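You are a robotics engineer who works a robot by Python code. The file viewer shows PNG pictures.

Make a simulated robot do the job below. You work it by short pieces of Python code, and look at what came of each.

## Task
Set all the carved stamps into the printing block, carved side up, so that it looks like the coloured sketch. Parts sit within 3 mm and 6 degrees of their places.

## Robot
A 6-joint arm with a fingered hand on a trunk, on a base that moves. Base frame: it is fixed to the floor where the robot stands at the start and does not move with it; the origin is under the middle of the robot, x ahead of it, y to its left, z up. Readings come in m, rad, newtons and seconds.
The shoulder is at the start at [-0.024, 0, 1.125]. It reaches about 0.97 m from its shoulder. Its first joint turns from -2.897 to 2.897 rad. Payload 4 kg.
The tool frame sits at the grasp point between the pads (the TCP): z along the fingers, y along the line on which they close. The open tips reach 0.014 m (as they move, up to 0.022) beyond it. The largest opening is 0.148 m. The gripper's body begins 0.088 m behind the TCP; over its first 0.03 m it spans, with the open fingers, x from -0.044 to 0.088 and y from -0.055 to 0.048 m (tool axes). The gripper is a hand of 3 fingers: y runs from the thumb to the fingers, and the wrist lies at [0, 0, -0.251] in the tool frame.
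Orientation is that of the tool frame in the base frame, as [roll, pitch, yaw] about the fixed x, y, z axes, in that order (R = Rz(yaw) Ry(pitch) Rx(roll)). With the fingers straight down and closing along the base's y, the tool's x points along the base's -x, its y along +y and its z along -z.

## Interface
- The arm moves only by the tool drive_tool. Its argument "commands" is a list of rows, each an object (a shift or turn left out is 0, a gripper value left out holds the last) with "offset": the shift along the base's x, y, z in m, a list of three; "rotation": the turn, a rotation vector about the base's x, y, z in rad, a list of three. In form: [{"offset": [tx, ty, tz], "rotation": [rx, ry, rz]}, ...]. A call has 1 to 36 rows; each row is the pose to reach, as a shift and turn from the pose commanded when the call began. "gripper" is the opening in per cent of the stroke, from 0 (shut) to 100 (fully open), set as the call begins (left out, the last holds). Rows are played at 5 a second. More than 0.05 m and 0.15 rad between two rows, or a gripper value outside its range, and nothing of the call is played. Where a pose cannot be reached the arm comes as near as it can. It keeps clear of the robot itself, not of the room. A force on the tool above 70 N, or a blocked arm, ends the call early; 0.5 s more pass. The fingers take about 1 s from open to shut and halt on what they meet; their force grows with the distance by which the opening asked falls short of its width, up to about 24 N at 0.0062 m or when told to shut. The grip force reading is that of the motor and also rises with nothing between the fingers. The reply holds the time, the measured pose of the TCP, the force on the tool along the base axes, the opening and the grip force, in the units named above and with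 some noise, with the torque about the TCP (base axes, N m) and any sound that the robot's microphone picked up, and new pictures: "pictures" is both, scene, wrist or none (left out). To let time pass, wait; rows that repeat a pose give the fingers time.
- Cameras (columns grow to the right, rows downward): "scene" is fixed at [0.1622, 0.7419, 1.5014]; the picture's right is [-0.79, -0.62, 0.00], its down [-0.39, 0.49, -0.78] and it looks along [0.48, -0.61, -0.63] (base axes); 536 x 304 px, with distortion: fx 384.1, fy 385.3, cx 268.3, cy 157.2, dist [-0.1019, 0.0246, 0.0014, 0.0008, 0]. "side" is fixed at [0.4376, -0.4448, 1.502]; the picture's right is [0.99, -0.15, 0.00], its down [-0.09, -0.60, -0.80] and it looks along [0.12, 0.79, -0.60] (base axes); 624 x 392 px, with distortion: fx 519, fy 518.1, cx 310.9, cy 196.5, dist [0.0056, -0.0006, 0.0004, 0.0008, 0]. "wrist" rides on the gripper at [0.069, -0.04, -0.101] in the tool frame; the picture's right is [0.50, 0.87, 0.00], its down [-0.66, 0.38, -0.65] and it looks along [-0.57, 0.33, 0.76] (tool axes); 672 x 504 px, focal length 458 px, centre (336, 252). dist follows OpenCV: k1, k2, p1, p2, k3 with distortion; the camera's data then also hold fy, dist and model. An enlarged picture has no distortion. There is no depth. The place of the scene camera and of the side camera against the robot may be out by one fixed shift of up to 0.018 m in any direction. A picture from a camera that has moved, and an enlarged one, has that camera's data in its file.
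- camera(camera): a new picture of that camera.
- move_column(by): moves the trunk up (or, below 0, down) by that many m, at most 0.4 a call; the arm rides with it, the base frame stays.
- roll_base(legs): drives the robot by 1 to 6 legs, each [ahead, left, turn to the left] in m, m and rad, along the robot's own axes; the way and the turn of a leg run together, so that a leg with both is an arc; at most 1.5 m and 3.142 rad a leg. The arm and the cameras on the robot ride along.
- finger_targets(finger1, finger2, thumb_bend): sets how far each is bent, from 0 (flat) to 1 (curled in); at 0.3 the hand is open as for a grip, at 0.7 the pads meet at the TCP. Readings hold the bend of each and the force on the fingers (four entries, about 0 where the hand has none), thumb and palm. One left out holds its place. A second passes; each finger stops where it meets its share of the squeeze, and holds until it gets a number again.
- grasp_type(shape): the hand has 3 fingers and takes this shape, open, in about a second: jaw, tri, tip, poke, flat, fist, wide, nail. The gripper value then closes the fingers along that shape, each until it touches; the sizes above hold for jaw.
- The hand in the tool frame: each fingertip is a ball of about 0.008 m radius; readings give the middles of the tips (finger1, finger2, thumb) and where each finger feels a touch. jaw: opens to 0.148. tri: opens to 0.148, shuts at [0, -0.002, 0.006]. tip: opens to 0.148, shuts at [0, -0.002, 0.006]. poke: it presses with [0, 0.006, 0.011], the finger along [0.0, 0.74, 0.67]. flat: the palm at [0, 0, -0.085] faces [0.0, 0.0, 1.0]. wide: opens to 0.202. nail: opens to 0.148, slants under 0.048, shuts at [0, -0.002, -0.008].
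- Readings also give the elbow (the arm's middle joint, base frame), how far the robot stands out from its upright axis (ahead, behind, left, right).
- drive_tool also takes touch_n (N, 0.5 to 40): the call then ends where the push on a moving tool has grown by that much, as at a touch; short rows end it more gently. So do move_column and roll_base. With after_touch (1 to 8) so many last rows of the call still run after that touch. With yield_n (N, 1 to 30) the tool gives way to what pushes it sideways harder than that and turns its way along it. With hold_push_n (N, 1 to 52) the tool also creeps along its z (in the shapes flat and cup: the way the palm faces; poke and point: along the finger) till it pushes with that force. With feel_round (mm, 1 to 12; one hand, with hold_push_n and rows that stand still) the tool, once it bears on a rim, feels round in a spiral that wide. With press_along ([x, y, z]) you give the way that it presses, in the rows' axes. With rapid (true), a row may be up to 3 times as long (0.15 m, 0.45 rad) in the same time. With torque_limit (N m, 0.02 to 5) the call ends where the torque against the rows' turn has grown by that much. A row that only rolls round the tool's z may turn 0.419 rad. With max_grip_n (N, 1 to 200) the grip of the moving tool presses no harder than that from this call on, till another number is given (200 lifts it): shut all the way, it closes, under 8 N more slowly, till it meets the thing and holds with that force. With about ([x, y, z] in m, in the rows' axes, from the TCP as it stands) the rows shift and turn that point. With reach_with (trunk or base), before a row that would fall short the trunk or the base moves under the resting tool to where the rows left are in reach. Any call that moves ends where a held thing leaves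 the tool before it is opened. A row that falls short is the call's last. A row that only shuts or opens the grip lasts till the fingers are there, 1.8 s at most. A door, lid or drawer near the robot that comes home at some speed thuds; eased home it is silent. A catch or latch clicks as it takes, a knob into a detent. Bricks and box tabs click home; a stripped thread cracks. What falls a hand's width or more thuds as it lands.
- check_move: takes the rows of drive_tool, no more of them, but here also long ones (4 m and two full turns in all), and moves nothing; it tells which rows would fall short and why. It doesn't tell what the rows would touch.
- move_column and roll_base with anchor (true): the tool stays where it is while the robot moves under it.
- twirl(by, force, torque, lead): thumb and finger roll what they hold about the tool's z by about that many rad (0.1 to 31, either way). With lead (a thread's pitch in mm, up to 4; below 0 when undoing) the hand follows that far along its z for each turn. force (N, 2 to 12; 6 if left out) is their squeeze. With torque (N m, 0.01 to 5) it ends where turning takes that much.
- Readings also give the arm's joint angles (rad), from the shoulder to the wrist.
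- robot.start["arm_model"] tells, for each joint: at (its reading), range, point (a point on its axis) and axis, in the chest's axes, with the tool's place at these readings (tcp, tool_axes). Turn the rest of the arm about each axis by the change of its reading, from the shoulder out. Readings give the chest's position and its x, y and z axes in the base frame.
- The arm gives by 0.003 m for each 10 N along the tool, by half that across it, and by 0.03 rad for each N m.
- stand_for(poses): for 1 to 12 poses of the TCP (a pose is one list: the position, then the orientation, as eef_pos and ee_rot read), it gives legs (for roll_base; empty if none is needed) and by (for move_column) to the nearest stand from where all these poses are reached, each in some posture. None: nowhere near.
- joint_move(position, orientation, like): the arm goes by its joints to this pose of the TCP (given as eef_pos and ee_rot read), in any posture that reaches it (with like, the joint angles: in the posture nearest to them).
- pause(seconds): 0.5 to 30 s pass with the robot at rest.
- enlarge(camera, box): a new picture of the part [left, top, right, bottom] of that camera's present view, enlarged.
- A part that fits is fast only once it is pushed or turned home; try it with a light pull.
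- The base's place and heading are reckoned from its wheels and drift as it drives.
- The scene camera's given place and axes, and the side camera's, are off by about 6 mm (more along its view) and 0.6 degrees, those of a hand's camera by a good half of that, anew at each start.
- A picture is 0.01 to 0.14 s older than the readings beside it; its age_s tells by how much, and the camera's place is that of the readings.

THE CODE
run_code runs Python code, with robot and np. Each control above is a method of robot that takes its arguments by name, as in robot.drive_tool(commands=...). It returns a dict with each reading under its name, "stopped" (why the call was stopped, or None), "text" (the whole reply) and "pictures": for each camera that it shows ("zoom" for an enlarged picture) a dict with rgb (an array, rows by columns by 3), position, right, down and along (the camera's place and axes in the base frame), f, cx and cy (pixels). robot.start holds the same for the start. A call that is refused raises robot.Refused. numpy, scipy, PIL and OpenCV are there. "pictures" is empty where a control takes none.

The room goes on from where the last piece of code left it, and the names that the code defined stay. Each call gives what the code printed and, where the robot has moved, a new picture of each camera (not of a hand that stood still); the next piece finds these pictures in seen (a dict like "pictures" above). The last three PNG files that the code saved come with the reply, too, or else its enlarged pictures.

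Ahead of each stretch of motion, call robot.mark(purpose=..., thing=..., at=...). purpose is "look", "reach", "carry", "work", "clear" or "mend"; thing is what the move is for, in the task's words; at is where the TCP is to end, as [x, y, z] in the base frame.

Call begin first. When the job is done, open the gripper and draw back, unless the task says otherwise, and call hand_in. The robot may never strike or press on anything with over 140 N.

Request:
begin()

```text
The code runs in /workdir/runs/start0.
time_s: 0.0
eef_pos: [0.3293, -0.1103, 1.0923]
ee_rot: [-3.142, 0.001, -3.141]
contact_force: [0.4, -0.6, -0.4]
torque: [0.03, 0.02, 0.02]
width: 0.1477
finger_force: 0.0
shape: jaw
bend: [0.3, 0.3, 0.3]
finger forces: [0.0, 0.0, 0.0, 0.1, 0.1, 0.1]
fingertips: [[0.0712, 0.0407, 0.0059], [-0.071, 0.0415, 0.0068], [0.0003, -0.0816, 0.0069]]
joint angles: [0.332, -0.073, 0.0, 2.091, 0.051, 1.0, -1.929]
elbow: [0.0362, -0.0038, 1.4967]
trunk travel left (down, up): [-0.275, 0.042]
robot x, y, heading: [0.0012, 0.0011, 0.0]
stands out: [0.41, 0.278, 0.341, 0.26]
chest position: [-0.054, 0.0, 1.1307]
chest axes: [[0.9912, 0.0, -0.1322], [0.0, 1.0, 0.0], [0.1322, 0.0, 0.9912]]
at 0 s; pictures: scene, wrist, side
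```

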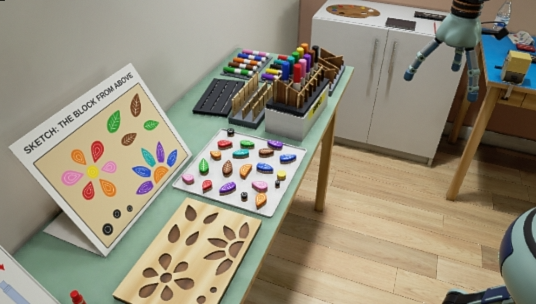

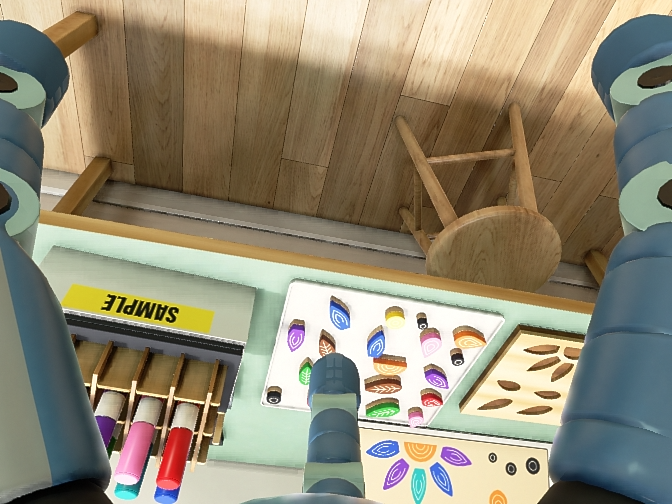

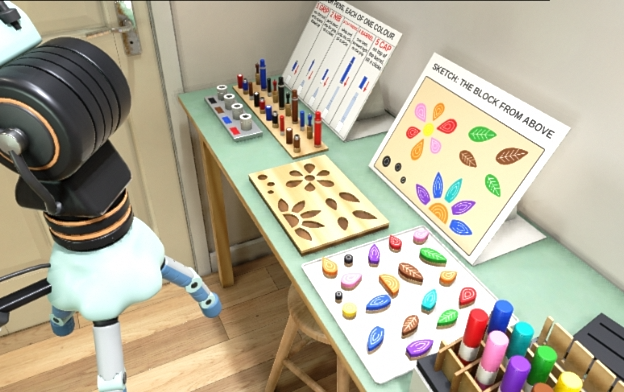

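```python
import numpy as np, cv2, json
from PIL import Image
print(robot.start.keys())
for k,v in robot.start.items():
    if k not in('pictures',): print(k, v if k!='text' else '')
for k,p in robot.start['pictures'].items():
    print(k,{a:(b if a!='rgb' else b.shape) for a,b in p.items()})
def save(p,name):
    Image.fromarray(p['rgb']).save(name)
Z={}
Z['sketch']=robot.enlarge(camera='side',box=[360,50,580,270])['pictures']['zoom']
Z['block']=robot.enlarge(camera='side',box=[240,145,400,265])['pictures']['zoom']
Z['tray']=robot.enlarge(camera='side',box=[295,220,505,390])['pictures']['zoom']
for k in Z:
    print(k,{a:(b if a!='rgb' else b.shape) for a,b in Z[k].items()})
    save(Z[k],k+'.png')
```

```text
dict_keys(['stopped', 'text', 'time_s', 'eef_pos', 'ee_rot', 'contact_force', 'torque', 'width', 'finger_force', 'shape', 'bend', 'finger forces', 'fingertips', 'joint angles', 'elbow', 'trunk travel left (down, up)', 'robot x, y, heading', 'stands out', 'chest position', 'chest axes', 'pictures', 'arm_model'])
stopped None
text 
time_s 0.0
eef_pos [0.3293, -0.1103, 1.0923]
ee_rot [-3.142, 0.001, -3.141]
contact_force [0.4, -0.6, -0.4]
torque [0.03, 0.02, 0.02]
width 0.1477
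finger_force 0.0
shape jaw
bend [0.3, 0.3, 0.3]
finger forces [0.0, 0.0, 0.0, 0.1, 0.1, 0.1]
fingertips [[0.0712, 0.0407, 0.0059], [-0.071, 0.0415, 0.0068], [0.0003, -0.0816, 0.0069]]
joint angles [0.332, -0.073, 0.0, 2.091, 0.051, 1.0, -1.929]
elbow [0.0362, -0.0038, 1.4967]
trunk travel left (down, up) [-0.275, 0.042]
robot x, y, heading [0.0012, 0.0011, 0.0]
stands out [0.41, 0.278, 0.341, 0.26]
chest position [-0.054, 0.0, 1.1307]
chest axes [[0.9912, 0.0, -0.1322], [0.0, 1.0, 0.0], [0.1322, 0.0, 0.9912]]
arm_model {'at': [0.33214, -0.07348, 0.0, 2.09038, 0.05131, 0.99955, -1.92807], 'range': [[-2.86234, 2.86234], [-1.46608, 2.05949], [0.0, 0.0], [0.03491, 2.56563], [-2.86234, 2.86234], [-2.00713, 2.00713], [-3.00197, 3.00197]], 'point': [[0.03, 0.0, -0.1675], [0.03, 0.0, 0.0], [0.0222, 0.0027, 0.112], [0.0399, -0.0034, 0.3762], [0.1497, -0.0413, 0.3627], [0.3501, -0.1104, 0.2613], [0.3594, -0.1104, 0.1919]], 'axis': [[0.0, 0.0, -1.0], [0.326, 0.9454, 0.0], [0.0, 0.0, 0.0], [0.326, 0.9454, 0.0], [0.8528, -0.2941, -0.4316], [0.3465, 0.9369, 0.0462], [0.1323, 0.0, -0.9912]], 'slides': [False, False, False, False, False, False, False], 'tcp': [0.3833, -0.1104, 0.0128], 'tool_axes': [[-0.9912, -0.0001, -0.1323], [-0.0001, 1.0, 0.0], [0.1323, 0.0, -0.9912]]}
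scene {'position': array([0.1622, 0.7419, 1.5014]), 'right': array([-0.7867, -0.6173,  0.    ]), 'down': array([-0.3877,  0.494 , -0.7782]), 'along': array([ 0.4804, -0.6122, -0.628 ]), 'f': 384.1, 'cx': 268.3, 'cy': 157.2, 'fy': 385.3, 'dist': array([-0.1019,  0.0246,  0.0014,  0.0008,  0.    ]), 'model': 'radial', 'age_s': 0.043, 'rgb': (304, 536, 3)}
wrist {'position': array([ 0.2595, -0.1503,  1.1933]), 'right': array([-5.00e-01,  8.66e-01, -1.00e-04]), 'down': array([0.6562, 0.3789, 0.6526]), 'along': array([ 0.5652,  0.3262, -0.7577]), 'f': 457.9, 'cx': 336.0, 'cy': 252.0, 'age_s': 0.032, 'rgb': (504, 672, 3)}
side {'position': array([ 0.4376, -0.4448,  1.502 ]), 'right': array([ 0.988 , -0.1544,  0.    ]), 'down': array([-0.0931, -0.5957, -0.7978]), 'along': array([ 0.1232,  0.7882, -0.603 ]), 'f': 519.0, 'cx': 310.9, 'cy': 196.5, 'fy': 518.1, 'dist': array([ 0.0056, -0.0006,  0.0004,  0.0008,  0.    ]), 'model': 'radial', 'age_s': 0.067, 'rgb': (392, 624, 3)}
sketch {'position': array([ 0.4376, -0.4448,  1.502 ]), 'right': array([ 0.988 , -0.1544,  0.    ]), 'down': array([-0.0931, -0.5957, -0.7978]), 'along': array([ 0.1232,  0.7882, -0.603 ]), 'f': 915.1, 'cx': 67.4, 'cy': 258.6, 'age_s': 0.067, 'rgb': (388, 624, 3)}
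block {'position': array([ 0.4376, -0.4448,  1.502 ]), 'right': array([ 0.988 , -0.1544,  0.    ]), 'down': array([-0.0931, -0.5957, -0.7978]), 'along': array([ 0.1232,  0.7882, -0.603 ]), 'f': 1676.9, 'cx': 282.6, 'cy': 166.6, 'age_s': 0.067, 'rgb': (388, 624, 3)}
tray {'position': array([ 0.4376, -0.4448,  1.502 ]), 'right': array([ 0.988 , -0.1544,  0.    ]), 'down': array([-0.0931, -0.5957, -0.7978]), 'along': array([ 0.1232,  0.7882, -0.603 ]), 'f': 1184.9, 'cx': 108.9, 'cy': -53.7, 'age_s': 0.067, 'rgb': (388, 624, 3)}
at 0 s; pictures: sketch.png, block.png, tray.png
```

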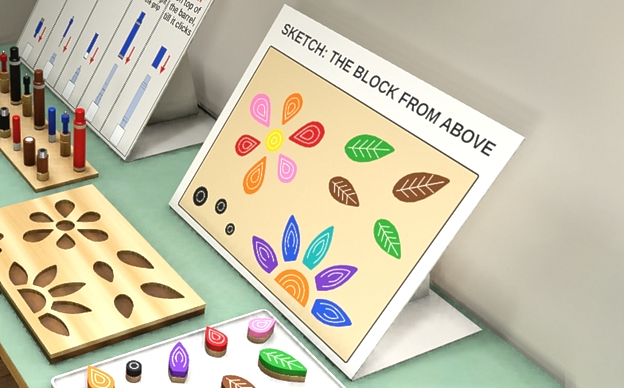

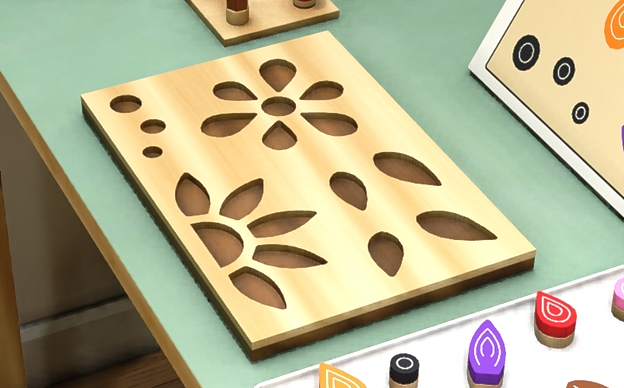

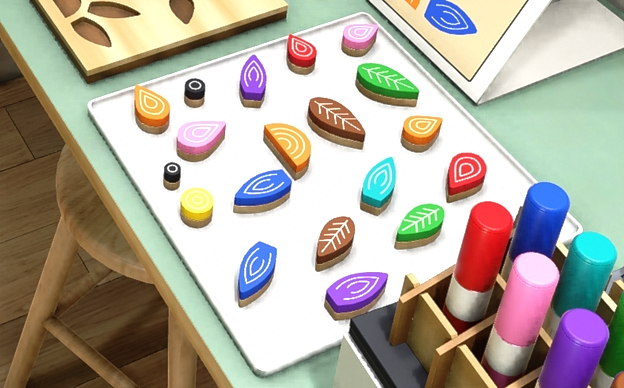

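```python
Z['s_tray']=robot.enlarge(camera='scene',box=[168,120,312,222])['pictures']['zoom']
Z['s_block']=robot.enlarge(camera='scene',box=[105,192,270,304])['pictures']['zoom']
Z['s_sketch']=robot.enlarge(camera='scene',box=[5,60,200,260])['pictures']['zoom']
for k in ['s_tray','s_block','s_sketch']:
    print(k,{a:(b if a!='rgb' else b.shape) for a,b in Z[k].items()})
    Image.fromarray(Z[k]['rgb']).resize((Z[k]['rgb'].shape[1]*2,Z[k]['rgb'].shape[0]*2),Image.LANCZOS).save(k+'.png')
```

```text
s_tray {'position': array([0.1622, 0.7419, 1.5014]), 'right': array([-0.7867, -0.6173,  0.    ]), 'down': array([-0.3877,  0.494 , -0.7782]), 'along': array([ 0.4804, -0.6122, -0.628 ]), 'f': 1145.9, 'cx': 353.6, 'cy': 111.7, 'age_s': 0.043, 'rgb': (306, 536, 3)}
s_block {'position': array([0.1622, 0.7419, 1.5014]), 'right': array([-0.7867, -0.6173,  0.    ]), 'down': array([-0.3877,  0.494 , -0.7782]), 'along': array([ 0.4804, -0.6122, -0.628 ]), 'f': 1011.6, 'cx': 488.0, 'cy': -91.4, 'age_s': 0.043, 'rgb': (306, 536, 3)}
s_sketch {'position': array([0.1622, 0.7419, 1.5014]), 'right': array([-0.7867, -0.6173,  0.    ]), 'down': array([-0.3877,  0.494 , -0.7782]), 'along': array([ 0.4804, -0.6122, -0.628 ]), 'f': 558.7, 'cx': 426.9, 'cy': 149.4, 'age_s': 0.043, 'rgb': (306, 536, 3)}
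at 0 s; pictures: s_tray.png, s_block.png, s_sketch.png
```

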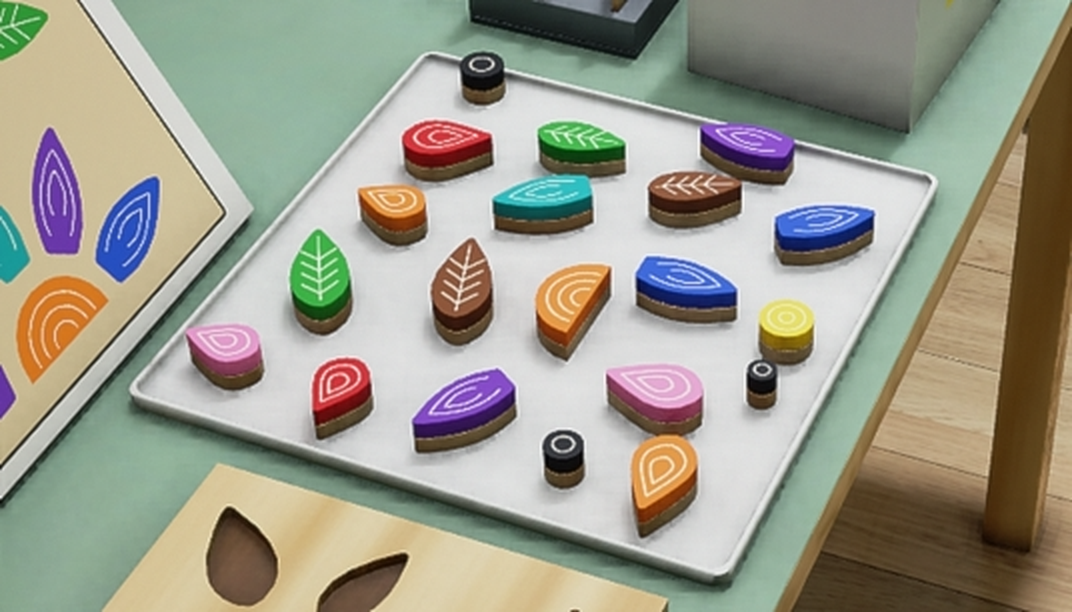

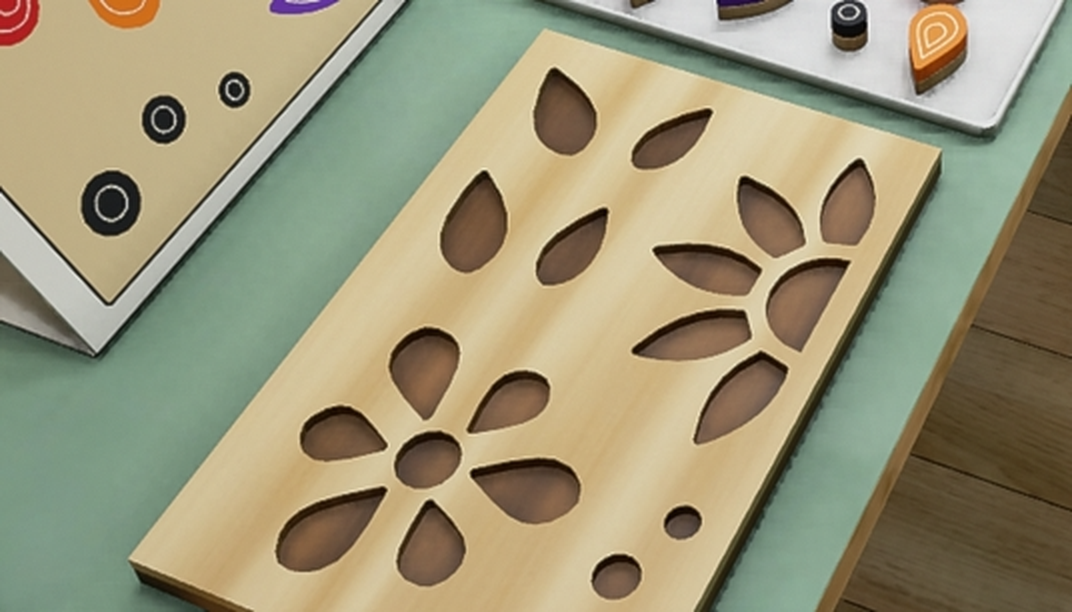

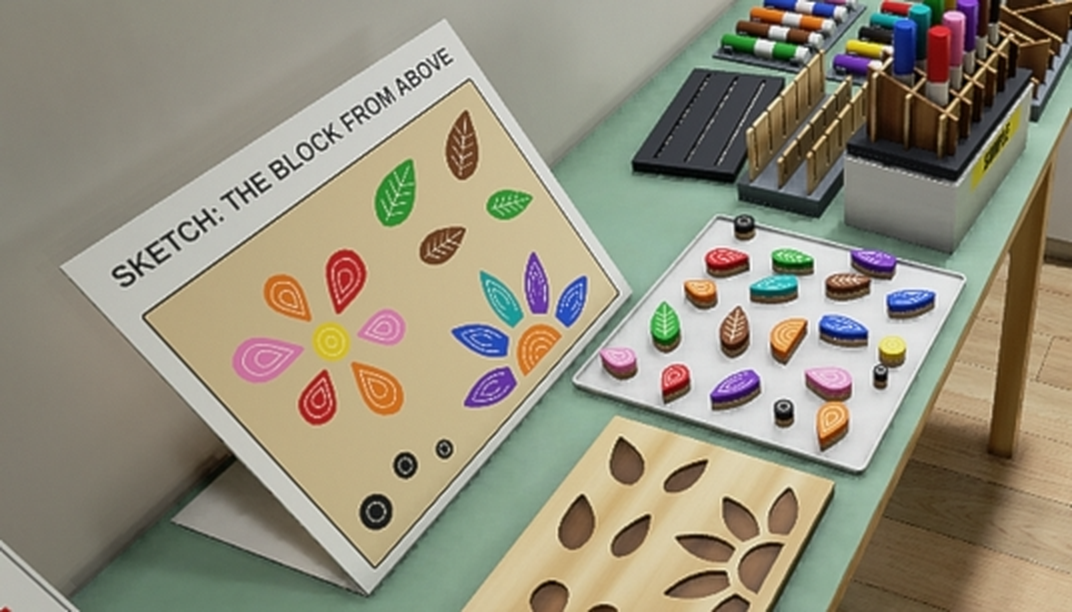

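```python
def ray(p,u,v):
    x=(u-p['cx'])/p['f']; y=(v-p['cy'])/p.get('fy',p['f'])
    if 'dist' in p:
        K=np.eye(3); xy=cv2.undistortPoints(np.array([[[x,y]]],float),K,np.array(p['dist']))[0,0]; x,y=xy
    d=p['right']*x+p['down']*y+p['along']
    return np.array(p['position']),d/np.linalg.norm(d)
def tri(obs):
    A=np.zeros((3,3));b=np.zeros(3);rs=[]
    for p,u,v in obs:
        o,d=ray(p,u,v);M=np.eye(3)-np.outer(d,d);A+=M;b+=M@o;rs.append((o,M))
    X=np.linalg.solve(A,b)
    return X,[round(np.linalg.norm(M@(X-o))*1000,1) for o,M in rs]
def hit(p,u,v,z):
    o,d=ray(p,u,v);return o+d*(z-o[2])/d[2]
np.set_printoptions(precision=4,suppress=True,linewidth=160)
for a,b in [((536,251),(547,30)),((251,345),(941,151)),((328,31),(129,559)),((152,152),(683,522)),((278,105),(428,459))]:
    print('block',tri([(Z['block'],*a),(Z['s_block'],b[0]/2,b[1]/2)]))
for a,b in [((194,85),(563,443)),((172,168),(762,370)),((197,199),(786,316)),((90,103),(722,576)),((364,14),(131,393)),((260,373),(936,178))]:
    print('tray',tri([(Z['tray'],*a),(Z['s_tray'],b[0]/2,b[1]/2)]))
W0=robot.start['pictures']['wrist']
for a,b,c in [((194,85),(563,443),(458,355)),((172,168),(762,370),(422,321)),((197,199),(786,316),(395,321))]:
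    print('tray+w',tri([(Z['tray'],*a),(Z['s_tray'],b[0]/2,b[1]/2),(W0,*c)]))
Z['w_tray']=robot.enlarge(camera='wrist',box=[250,265,520,440])['pictures']['zoom']
save(Z['w_tray'],'w_tray.png')
```

```text
block (array([0.728 , 0.3347, 0.8262]), [np.float64(8.6), np.float64(8.6)])
block (array([0.5383, 0.2767, 0.8245]), [np.float64(7.8), np.float64(7.8)])
block (array([0.6453, 0.6129, 0.8243]), [np.float64(9.8), np.float64(9.8)])
block (array([0.4989, 0.4771, 0.8243]), [np.float64(8.4), np.float64(8.4)])
block (array([0.5923, 0.5188, 0.8257]), [np.float64(9.0), np.float64(9.0)])
tray (array([0.6221, 0.2415, 0.8318]), [np.float64(8.2), np.float64(8.2)])
tray (array([0.5856, 0.1546, 0.8319]), [np.float64(7.0), np.float64(7.0)])
tray (array([0.5976, 0.1212, 0.8331]), [np.float64(7.1), np.float64(7.1)])
tray (array([0.5358, 0.2474, 0.8167]), [np.float64(6.4), np.float64(6.4)])
tray (array([0.7969, 0.3243, 0.8177]), [np.float64(9.7), np.float64(9.7)])
tray (array([ 0.6098, -0.0173,  0.82  ]), [np.float64(7.0), np.float64(7.0)])
tray+w (array([0.6198, 0.242 , 0.8267]), [np.float64(4.3), np.float64(12.8), np.float64(9.0)])
tray+w (array([0.5836, 0.1552, 0.8285]), [np.float64(4.1), np.float64(10.4), np.float64(6.5)])
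tray+w (array([0.5957, 0.1225, 0.831 ]), [np.float64(4.9), np.float64(9.6), np.float64(5.1)])
at 0 s; pictures: w_tray.png
```

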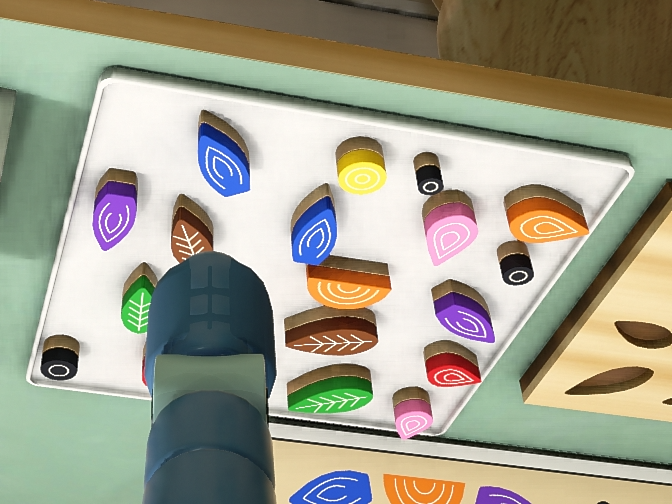

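```python
import time,datetime
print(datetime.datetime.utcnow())
def proj(p,X):
    X=np.asarray(X,float)-p['position']
    z=X@p['along']; x=(X@p['right'])/z; y=(X@p['down'])/z
    if 'dist' in p:
        k1,k2,p1,p2,k3=p['dist']; r2=x*x+y*y; s=1+k1*r2+k2*r2*r2+k3*r2**3
        x,y=x*s+2*p1*x*y+p2*(r2+2*x*x), y*s+p1*(r2+2*y*y)+2*p2*x*y
    return np.stack([p['cx']+p['f']*x,p['cy']+p.get('fy',p['f'])*y],-1)
def tiles(cam,box,zoom=6,size=None):
    W,H={'side':(624,392),'scene':(536,304),'wrist':(672,504)}[cam]
    w,h=W/zoom,H/zoom; out=[]
    nx=int(np.ceil((box[2]-box[0]-w)/(w*0.85)))+1; ny=int(np.ceil((box[3]-box[1]-h)/(h*0.85)))+1
    for x in np.linspace(box[0],max(box[0],box[2]-w),max(nx,1)):
        for y in np.linspace(box[1],max(box[1],box[3]-h),max(ny,1)):
            b=[int(x),int(y),min(W,int(x+w)),min(H,int(y+h))]
            out.append(robot.enlarge(camera=cam,box=b)['pictures']['zoom'])
    return out
def ortho(ps,c,ang,size,z,res=0.0003):
    # image up = direction ang (away from robot), image right = ang-90deg
    up=np.array([np.cos(ang),np.sin(ang)]); rt=np.array([np.sin(ang),-np.cos(ang)])
    w,h=int(size[0]/res),int(size[1]/res)
    U,V=np.meshgrid((np.arange(w)-w/2)*res,(np.arange(h)-h/2)*res)
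    P=np.array(c)[None,None,:2]+U[...,None]*rt-V[...,None]*up
    P=np.concatenate([P,np.full((h,w,1),z)],-1)
    out=np.zeros((h,w,3),np.uint8); best=np.full((h,w),-1.0)
    for p in ps:
        uv=proj(p,P).astype(np.float32); H,W=p['rgb'].shape[:2]
        m=np.minimum(np.minimum(uv[...,0],W-1-uv[...,0]),np.minimum(uv[...,1],H-1-uv[...,1]))
        im=cv2.remap(p['rgb'],uv[...,0],uv[...,1],cv2.INTER_CUBIC)
        s=(m>best)&(m>=0); out[s]=im[s]; best[s]=m[s]
    def px2w(u,v): return np.array(c)[:2]+np.multiply.outer((np.asarray(u)-w/2)*res,rt)-np.multiply.outer((np.asarray(v)-h/2)*res,up)
    return out,px2w
T={}
T['side_block']=tiles('side',[240,148,398,262]); T['side_tray']=tiles('side',[297,220,505,390])
T['scene_block']=tiles('scene',[105,192,270,304]); T['scene_tray']=tiles('scene',[168,120,312,222])
T['side_sketch']=tiles('side',[365,70,565,260],zoom=4)
ANG=0.29
a,_=ortho(T['side_block'],(0.592,0.435),ANG,(0.34,0.25),0.825); Image.fromarray(a).save('o1.png')
a,_=ortho(T['scene_tray'],(0.70,0.165),ANG,(0.32,0.32),0.832); Image.fromarray(a).save('o2.png')
a,_=ortho(T['side_tray'],(0.70,0.15),ANG,(0.32,0.32),0.832); Image.fromarray(a).save('o3.png')
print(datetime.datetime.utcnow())
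```

```text
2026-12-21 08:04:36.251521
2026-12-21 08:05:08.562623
at 0 s; pictures: o1.png, o2.png, o3.png
```

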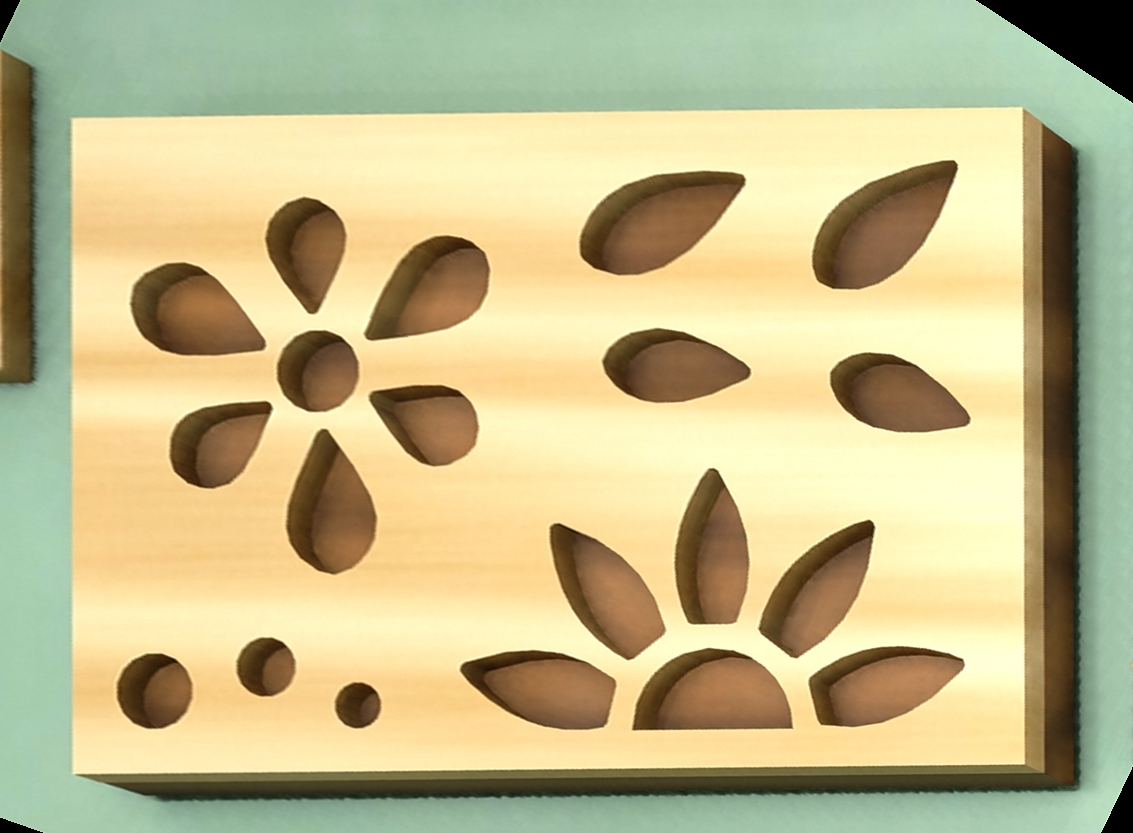

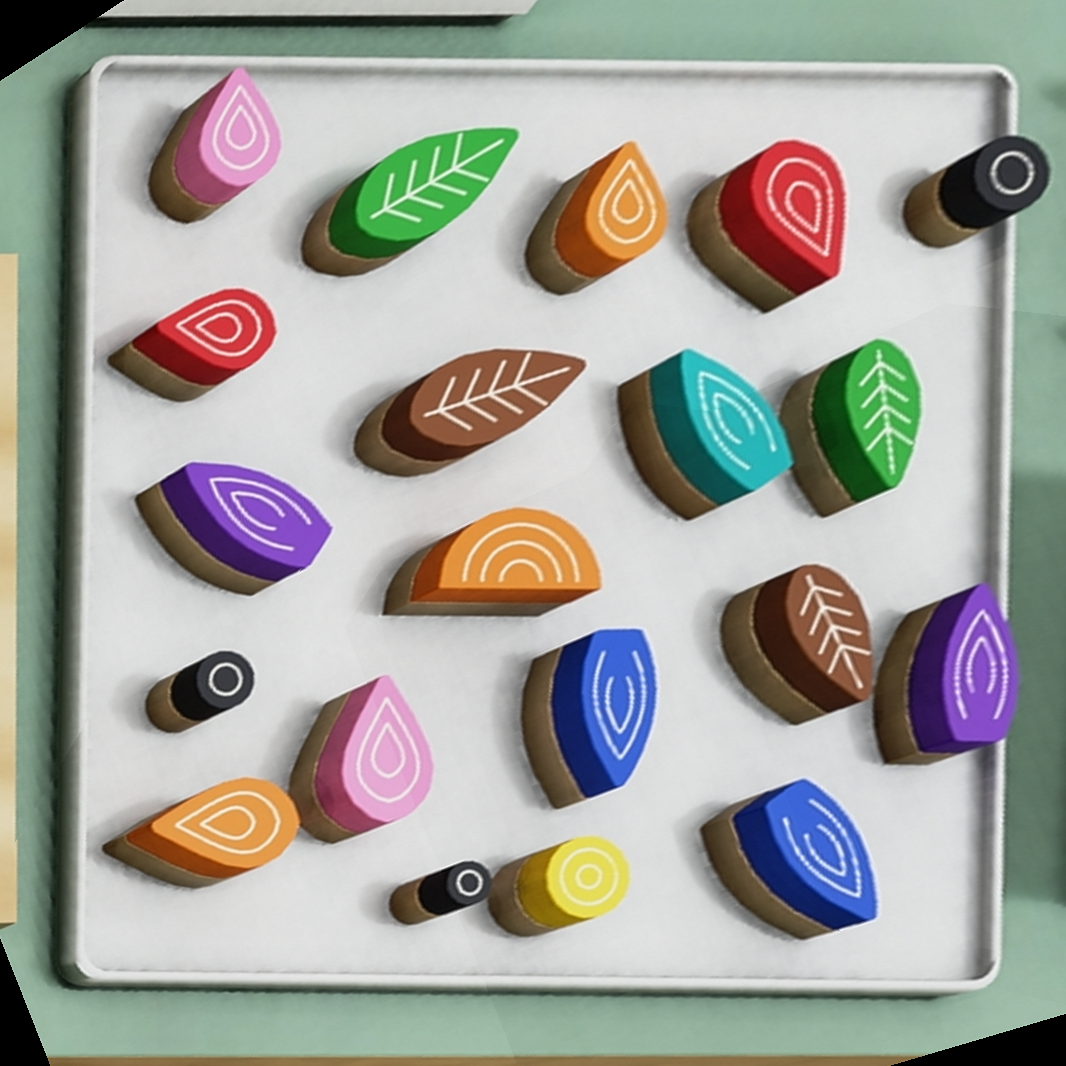

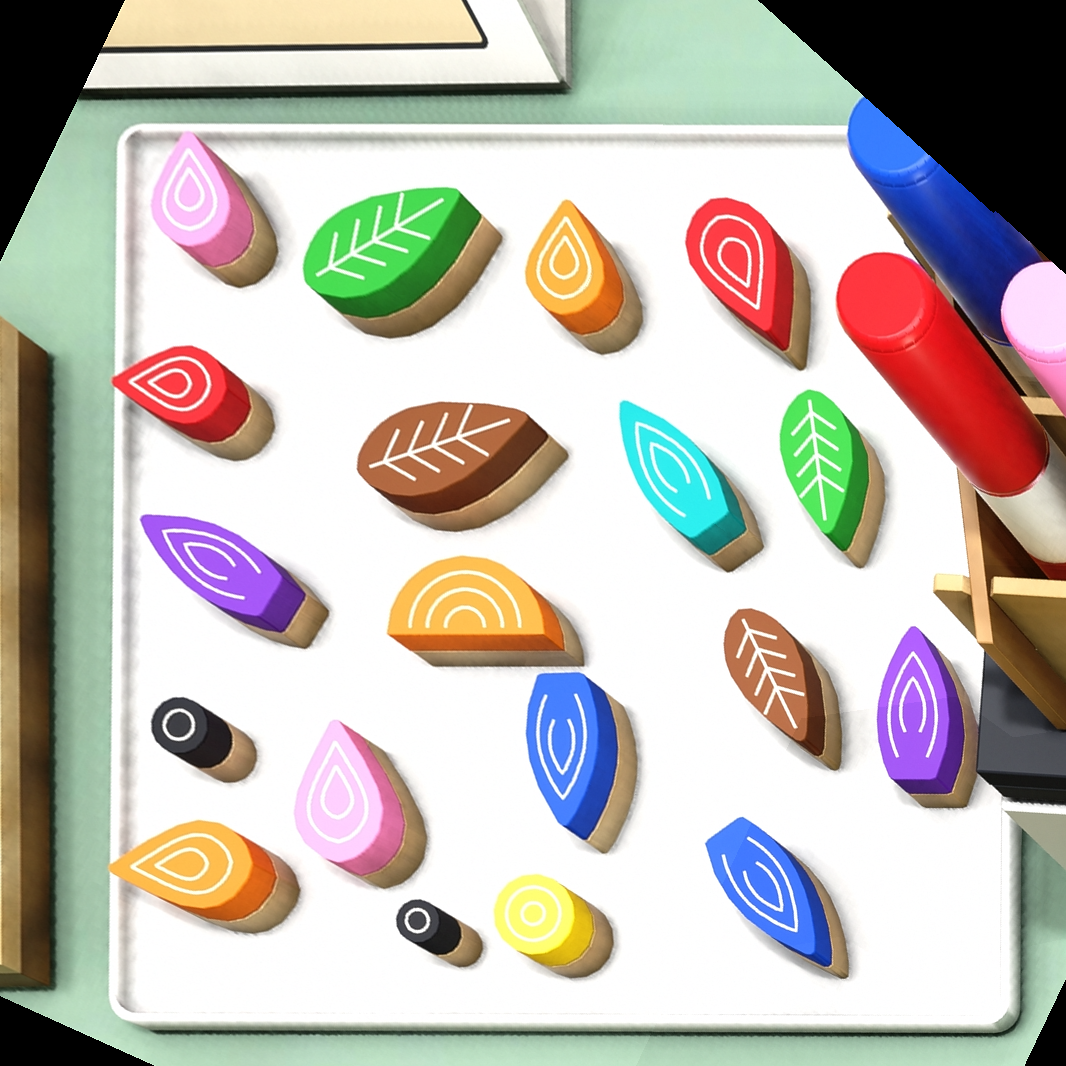

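```python
a=robot.enlarge(camera='side',box=[10,230,240,392])['pictures']['zoom']; save(a,'f1.png')
b=robot.enlarge(camera='scene',box=[395,0,500,110])['pictures']['zoom']; Image.fromarray(b['rgb']).resize((1072,612),Image.LANCZOS).save('f2.png')
c=robot.enlarge(camera='wrist',box=[240,345,430,504])['pictures']['zoom']; save(c,'f3.png')
poses=[[x,y,z,np.pi,0,yaw] for (x,y) in [(0.84,0.08),(0.78,0.29),(0.62,0.56),(0.49,0.54),(0.62,0.05)] for z,yaw in[(0.83,np.pi),(0.92,1.0)]]
r=robot.stand_for(poses=poses); print(r['text'])
```

```text
legs: [[0.3, 0.15, 0.0]]
by: 0.0
at 0 s; pictures: scene, wrist, side, f1.png, f2.png, f3.png
```

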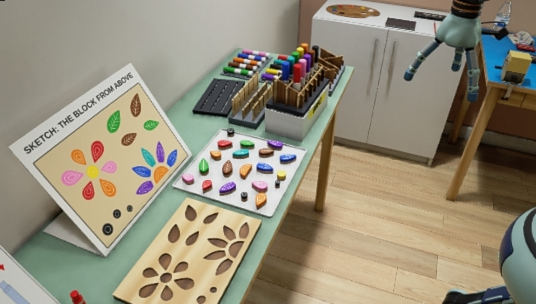

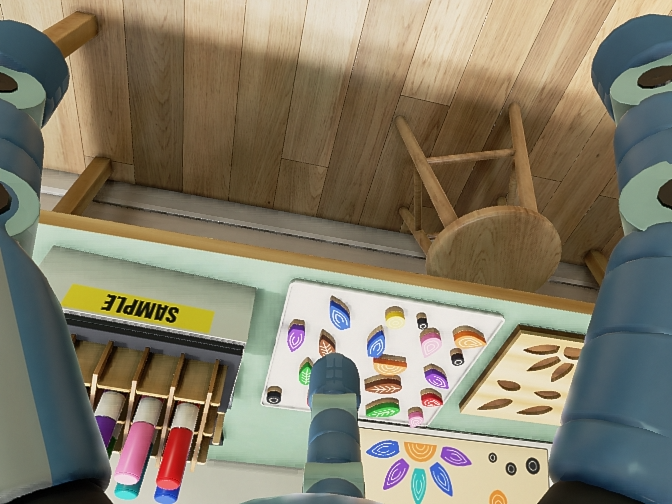

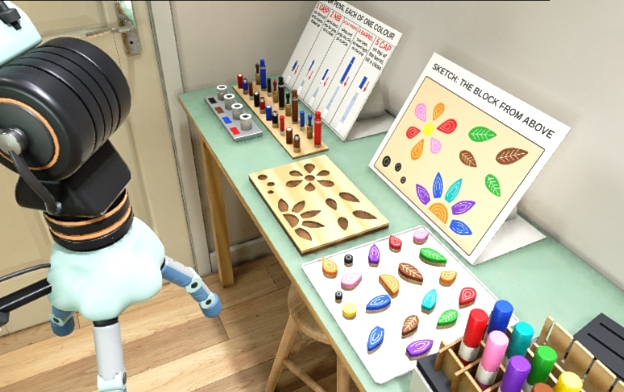

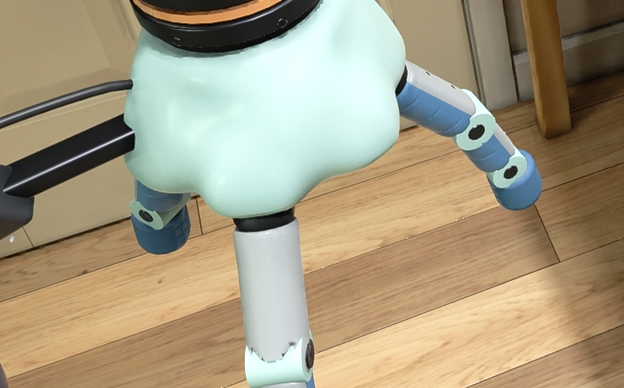

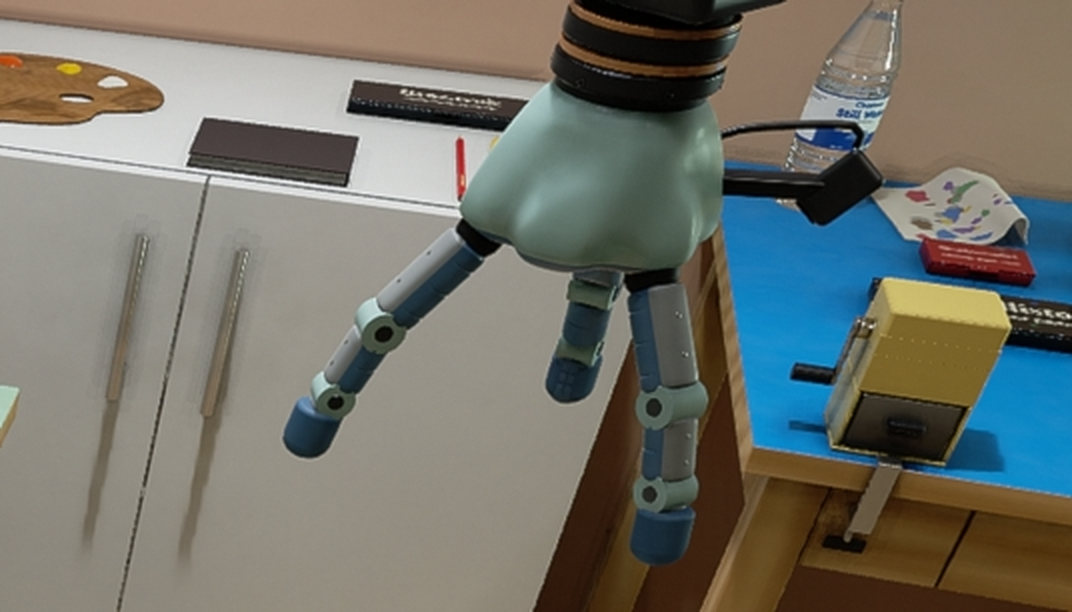

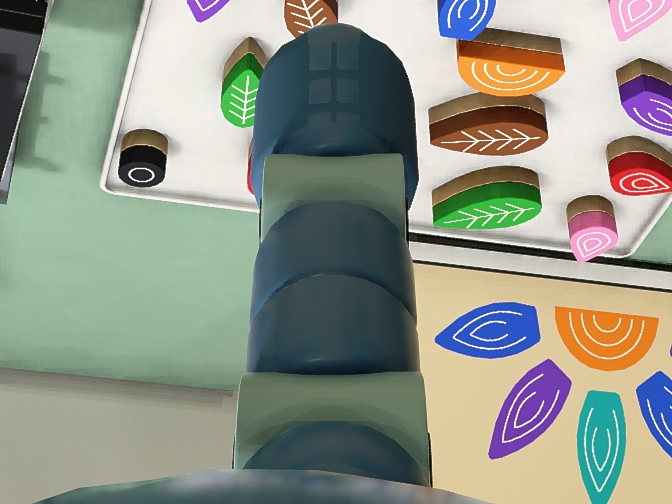

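```python
b=robot.enlarge(camera='scene',box=[380,190,536,304])['pictures']['zoom']; Image.fromarray(b['rgb']).resize((1072,612),Image.LANCZOS).save('f1.png')
Zb=b; print({a:(v if a!='rgb' else v.shape) for a,v in b.items()})
a=robot.enlarge(camera='side',box=[200,270,400,392])['pictures']['zoom']; save(a,'f2.png')
print({k:(v if k!='rgb' else v.shape) for k,v in a.items()}); Zs=a
c=robot.enlarge(camera='wrist',box=[370,80,620,300])['pictures']['zoom']; save(c,'f3.png'); Zw=c
print({k:(v if k!='rgb' else v.shape) for k,v in c.items()})
print(hit(W0,398,118,0),hit(W0,514,104,0),hit(W0,403,208,0))
```

```text
{'position': array([0.1622, 0.7419, 1.5014]), 'right': array([-0.7867, -0.6173,  0.    ]), 'down': array([-0.3877,  0.494 , -0.7782]), 'along': array([ 0.4804, -0.6122, -0.628 ]), 'f': 964.5, 'cx': -201.3, 'cy': -82.8, 'age_s': 0.043, 'rgb': (306, 536, 3)}
{'position': array([ 0.4376, -0.4448,  1.502 ]), 'right': array([ 0.988 , -0.1544,  0.    ]), 'down': array([-0.0931, -0.5957, -0.7978]), 'along': array([ 0.1232,  0.7882, -0.603 ]), 'f': 1619.3, 'cx': 346.0, 'cy': -224.6, 'age_s': 0.067, 'rgb': (388, 624, 3)}
{'position': array([ 0.2595, -0.1503,  1.1933]), 'right': array([-0.5   ,  0.866 , -0.0001]), 'down': array([0.6562, 0.3789, 0.6526]), 'along': array([ 0.5652,  0.3262, -0.7577]), 'f': 1048.9, 'cx': -28.3, 'cy': 394.0, 'age_s': 0.032, 'rgb': (504, 672, 3)}
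[0.6437 0.268  0.    ] [0.4551 0.5154 0.    ] [0.8835 0.4555 0.    ]
at 0 s; pictures: f1.png, f2.png, f3.png
```

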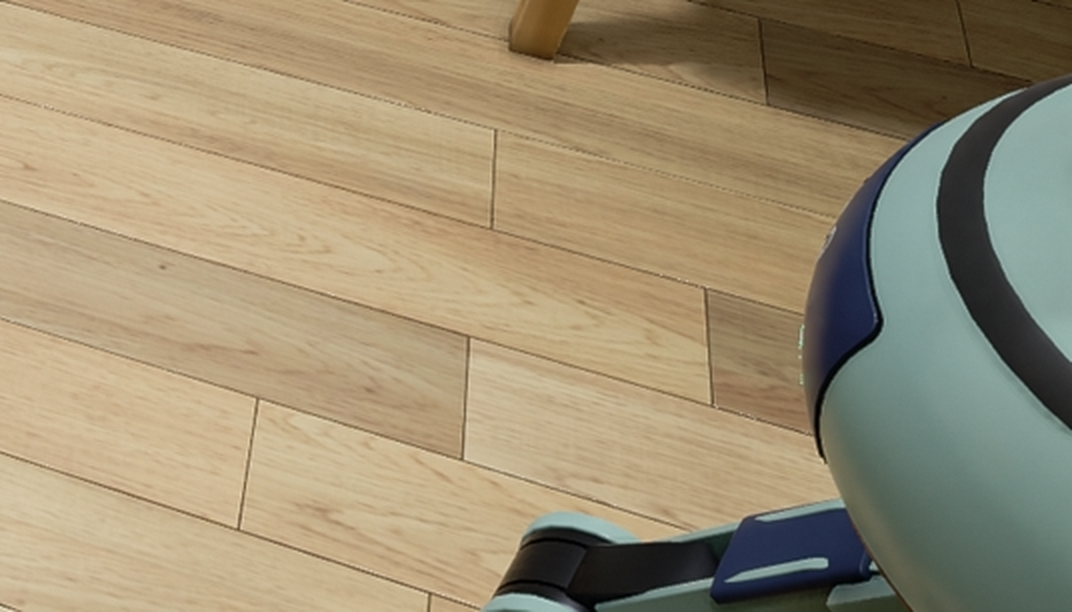

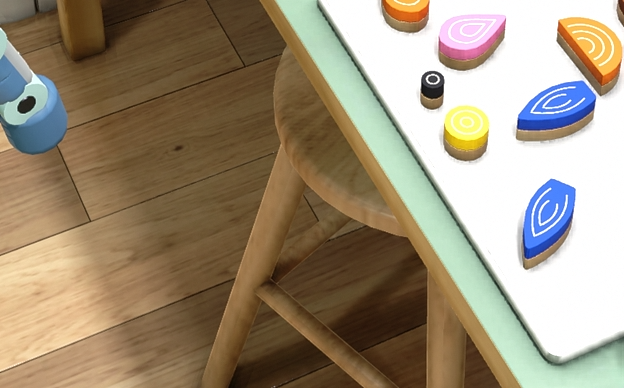

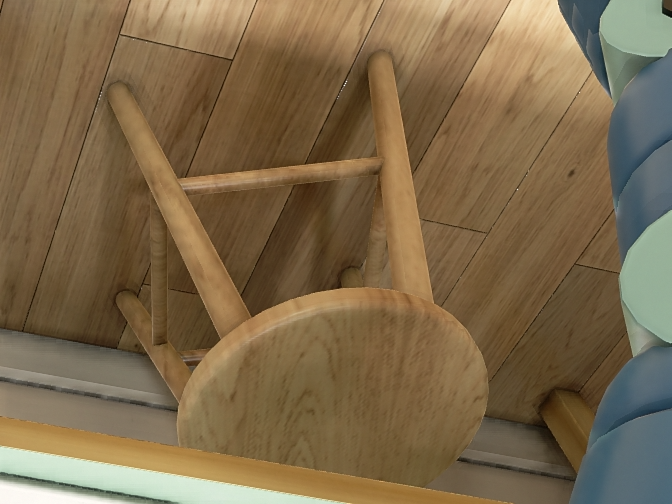

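```python
from scipy import ndimage as ndi, optimize as opt
from skimage import measure
```

```text
Traceback (most recent call last):
  File "code7", line 3, in <module>
    from skimage import measure
ModuleNotFoundError: No module named 'skimage'
at 0 s; pictures: none, as the robot has not moved
```

```python
from scipy import ndimage as ndi, optimize as opt
RES=0.00015
ob,ob2w=ortho(T['side_block'],(0.592,0.435),ANG,(0.34,0.25),0.825,res=RES)
g=cv2.GaussianBlur(ob.astype(np.float32),(0,0),1.0)
m=(g[...,1]<165)
m=ndi.binary_fill_holes(m)
lab,n=ndi.label(m)
pk_seed={'petO_s':(307,250),'petR_b':(430,285),'petP_s':(435,422),'petO_b':(332,510),'petR_s':(215,442),'petP_b':(190,310),'yellow':(318,370),
'leafG_b':(655,220),'leafB_b':(880,228),'leafB_s':(670,365),'leafG_s':(895,392),
'ray1':(545,690),'ray2':(610,592),'ray3':(712,555),'ray4':(818,590),'ray5':(880,686),'half':(713,693),'dot_b':(155,690),'dot_m':(266,666),'dot_s':(358,705)}
PK={}
vis=ob.copy()
for k,(u,v) in pk_seed.items():
    mm=(lab==lab[2*v,2*u]).astype(np.uint8)
    c=max(cv2.findContours(mm,cv2.RETR_EXTERNAL,cv2.CHAIN_APPROX_NONE)[0],key=len)[:,0]
    cv2.polylines(vis,[c],True,(255,0,0),1)
    w=ob2w(c[:,0],c[:,1]); PK[k]=w
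    M=cv2.moments(mm); cen=ob2w(M['m10']/M['m00'],M['m01']/M['m00'])
    ys,xs=np.nonzero(mm); P=ob2w(xs,ys); C=np.cov((P-cen).T); e,V=np.linalg.eigh(C); ax=V[:,1]
    s=(w-cen)@ax; t=(w-cen)@np.array([-ax[1],ax[0]])
    print(k,cen,'L %.1f W %.1f area %.0f ang %.1f'%(np.ptp(s)*1000,np.ptp(t)*1000,M['m00']*RES**2*1e6,np.degrees(np.arctan2(ax[1],ax[0]))))
Image.fromarray(vis).resize((1400,1029),Image.LANCZOS).save('o1.png')
```

```text
petO_s [0.618  0.5242] L 35.1 W 24.5 area 578 ang -158.5
petR_b [0.6171 0.4849] L 43.9 W 27.1 area 802 ang 143.0
petP_s [0.5788 0.4743] L 35.0 W 24.5 area 580 ang 82.2
petO_b [0.5449 0.495 ] L 43.8 W 27.5 area 811 ang -158.4
petR_s [0.5547 0.5332] L 35.4 W 24.3 area 581 ang 142.6
petP_b [0.5895 0.5518] L 43.6 W 27.5 area 805 ang 82.3
yellow [0.5838 0.5105] L 24.9 W 24.6 area 477 ang 136.7
leafG_b [0.6562 0.4263] L 54.5 W 27.2 area 1034 ang 132.4
leafB_b [0.6737 0.361 ] L 54.6 W 27.0 area 1031 ang 147.0
leafB_s [0.6154 0.4094] L 44.6 W 22.3 area 707 ang 102.6
leafG_s [0.6264 0.3426] L 44.3 W 22.4 area 699 ang 87.6
ray1 [0.5121 0.4181] L 46.8 W 22.6 area 801 ang 93.5
ray2 [0.5448 0.4089] L 46.6 W 22.5 area 797 ang 54.8
ray3 [0.5646 0.3815] L 46.7 W 22.4 area 793 ang -163.5
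ray4 [0.5637 0.3479] L 47.1 W 22.4 area 795 ang 158.9
ray5 [0.5419 0.3222] L 46.9 W 22.4 area 795 ang 121.6
half [0.5245 0.3693] L 48.0 W 24.6 area 921 ang 107.4
dot_b [0.4778 0.53  ] L 22.9 W 22.8 area 409 ang 133.7
dot_m [0.4943 0.5   ] L 18.0 W 17.8 area 249 ang 164.0
dot_s [0.4912 0.4703] L 14.0 W 13.9 area 153 ang 136.9
at 0 s; pictures: o1.png
```

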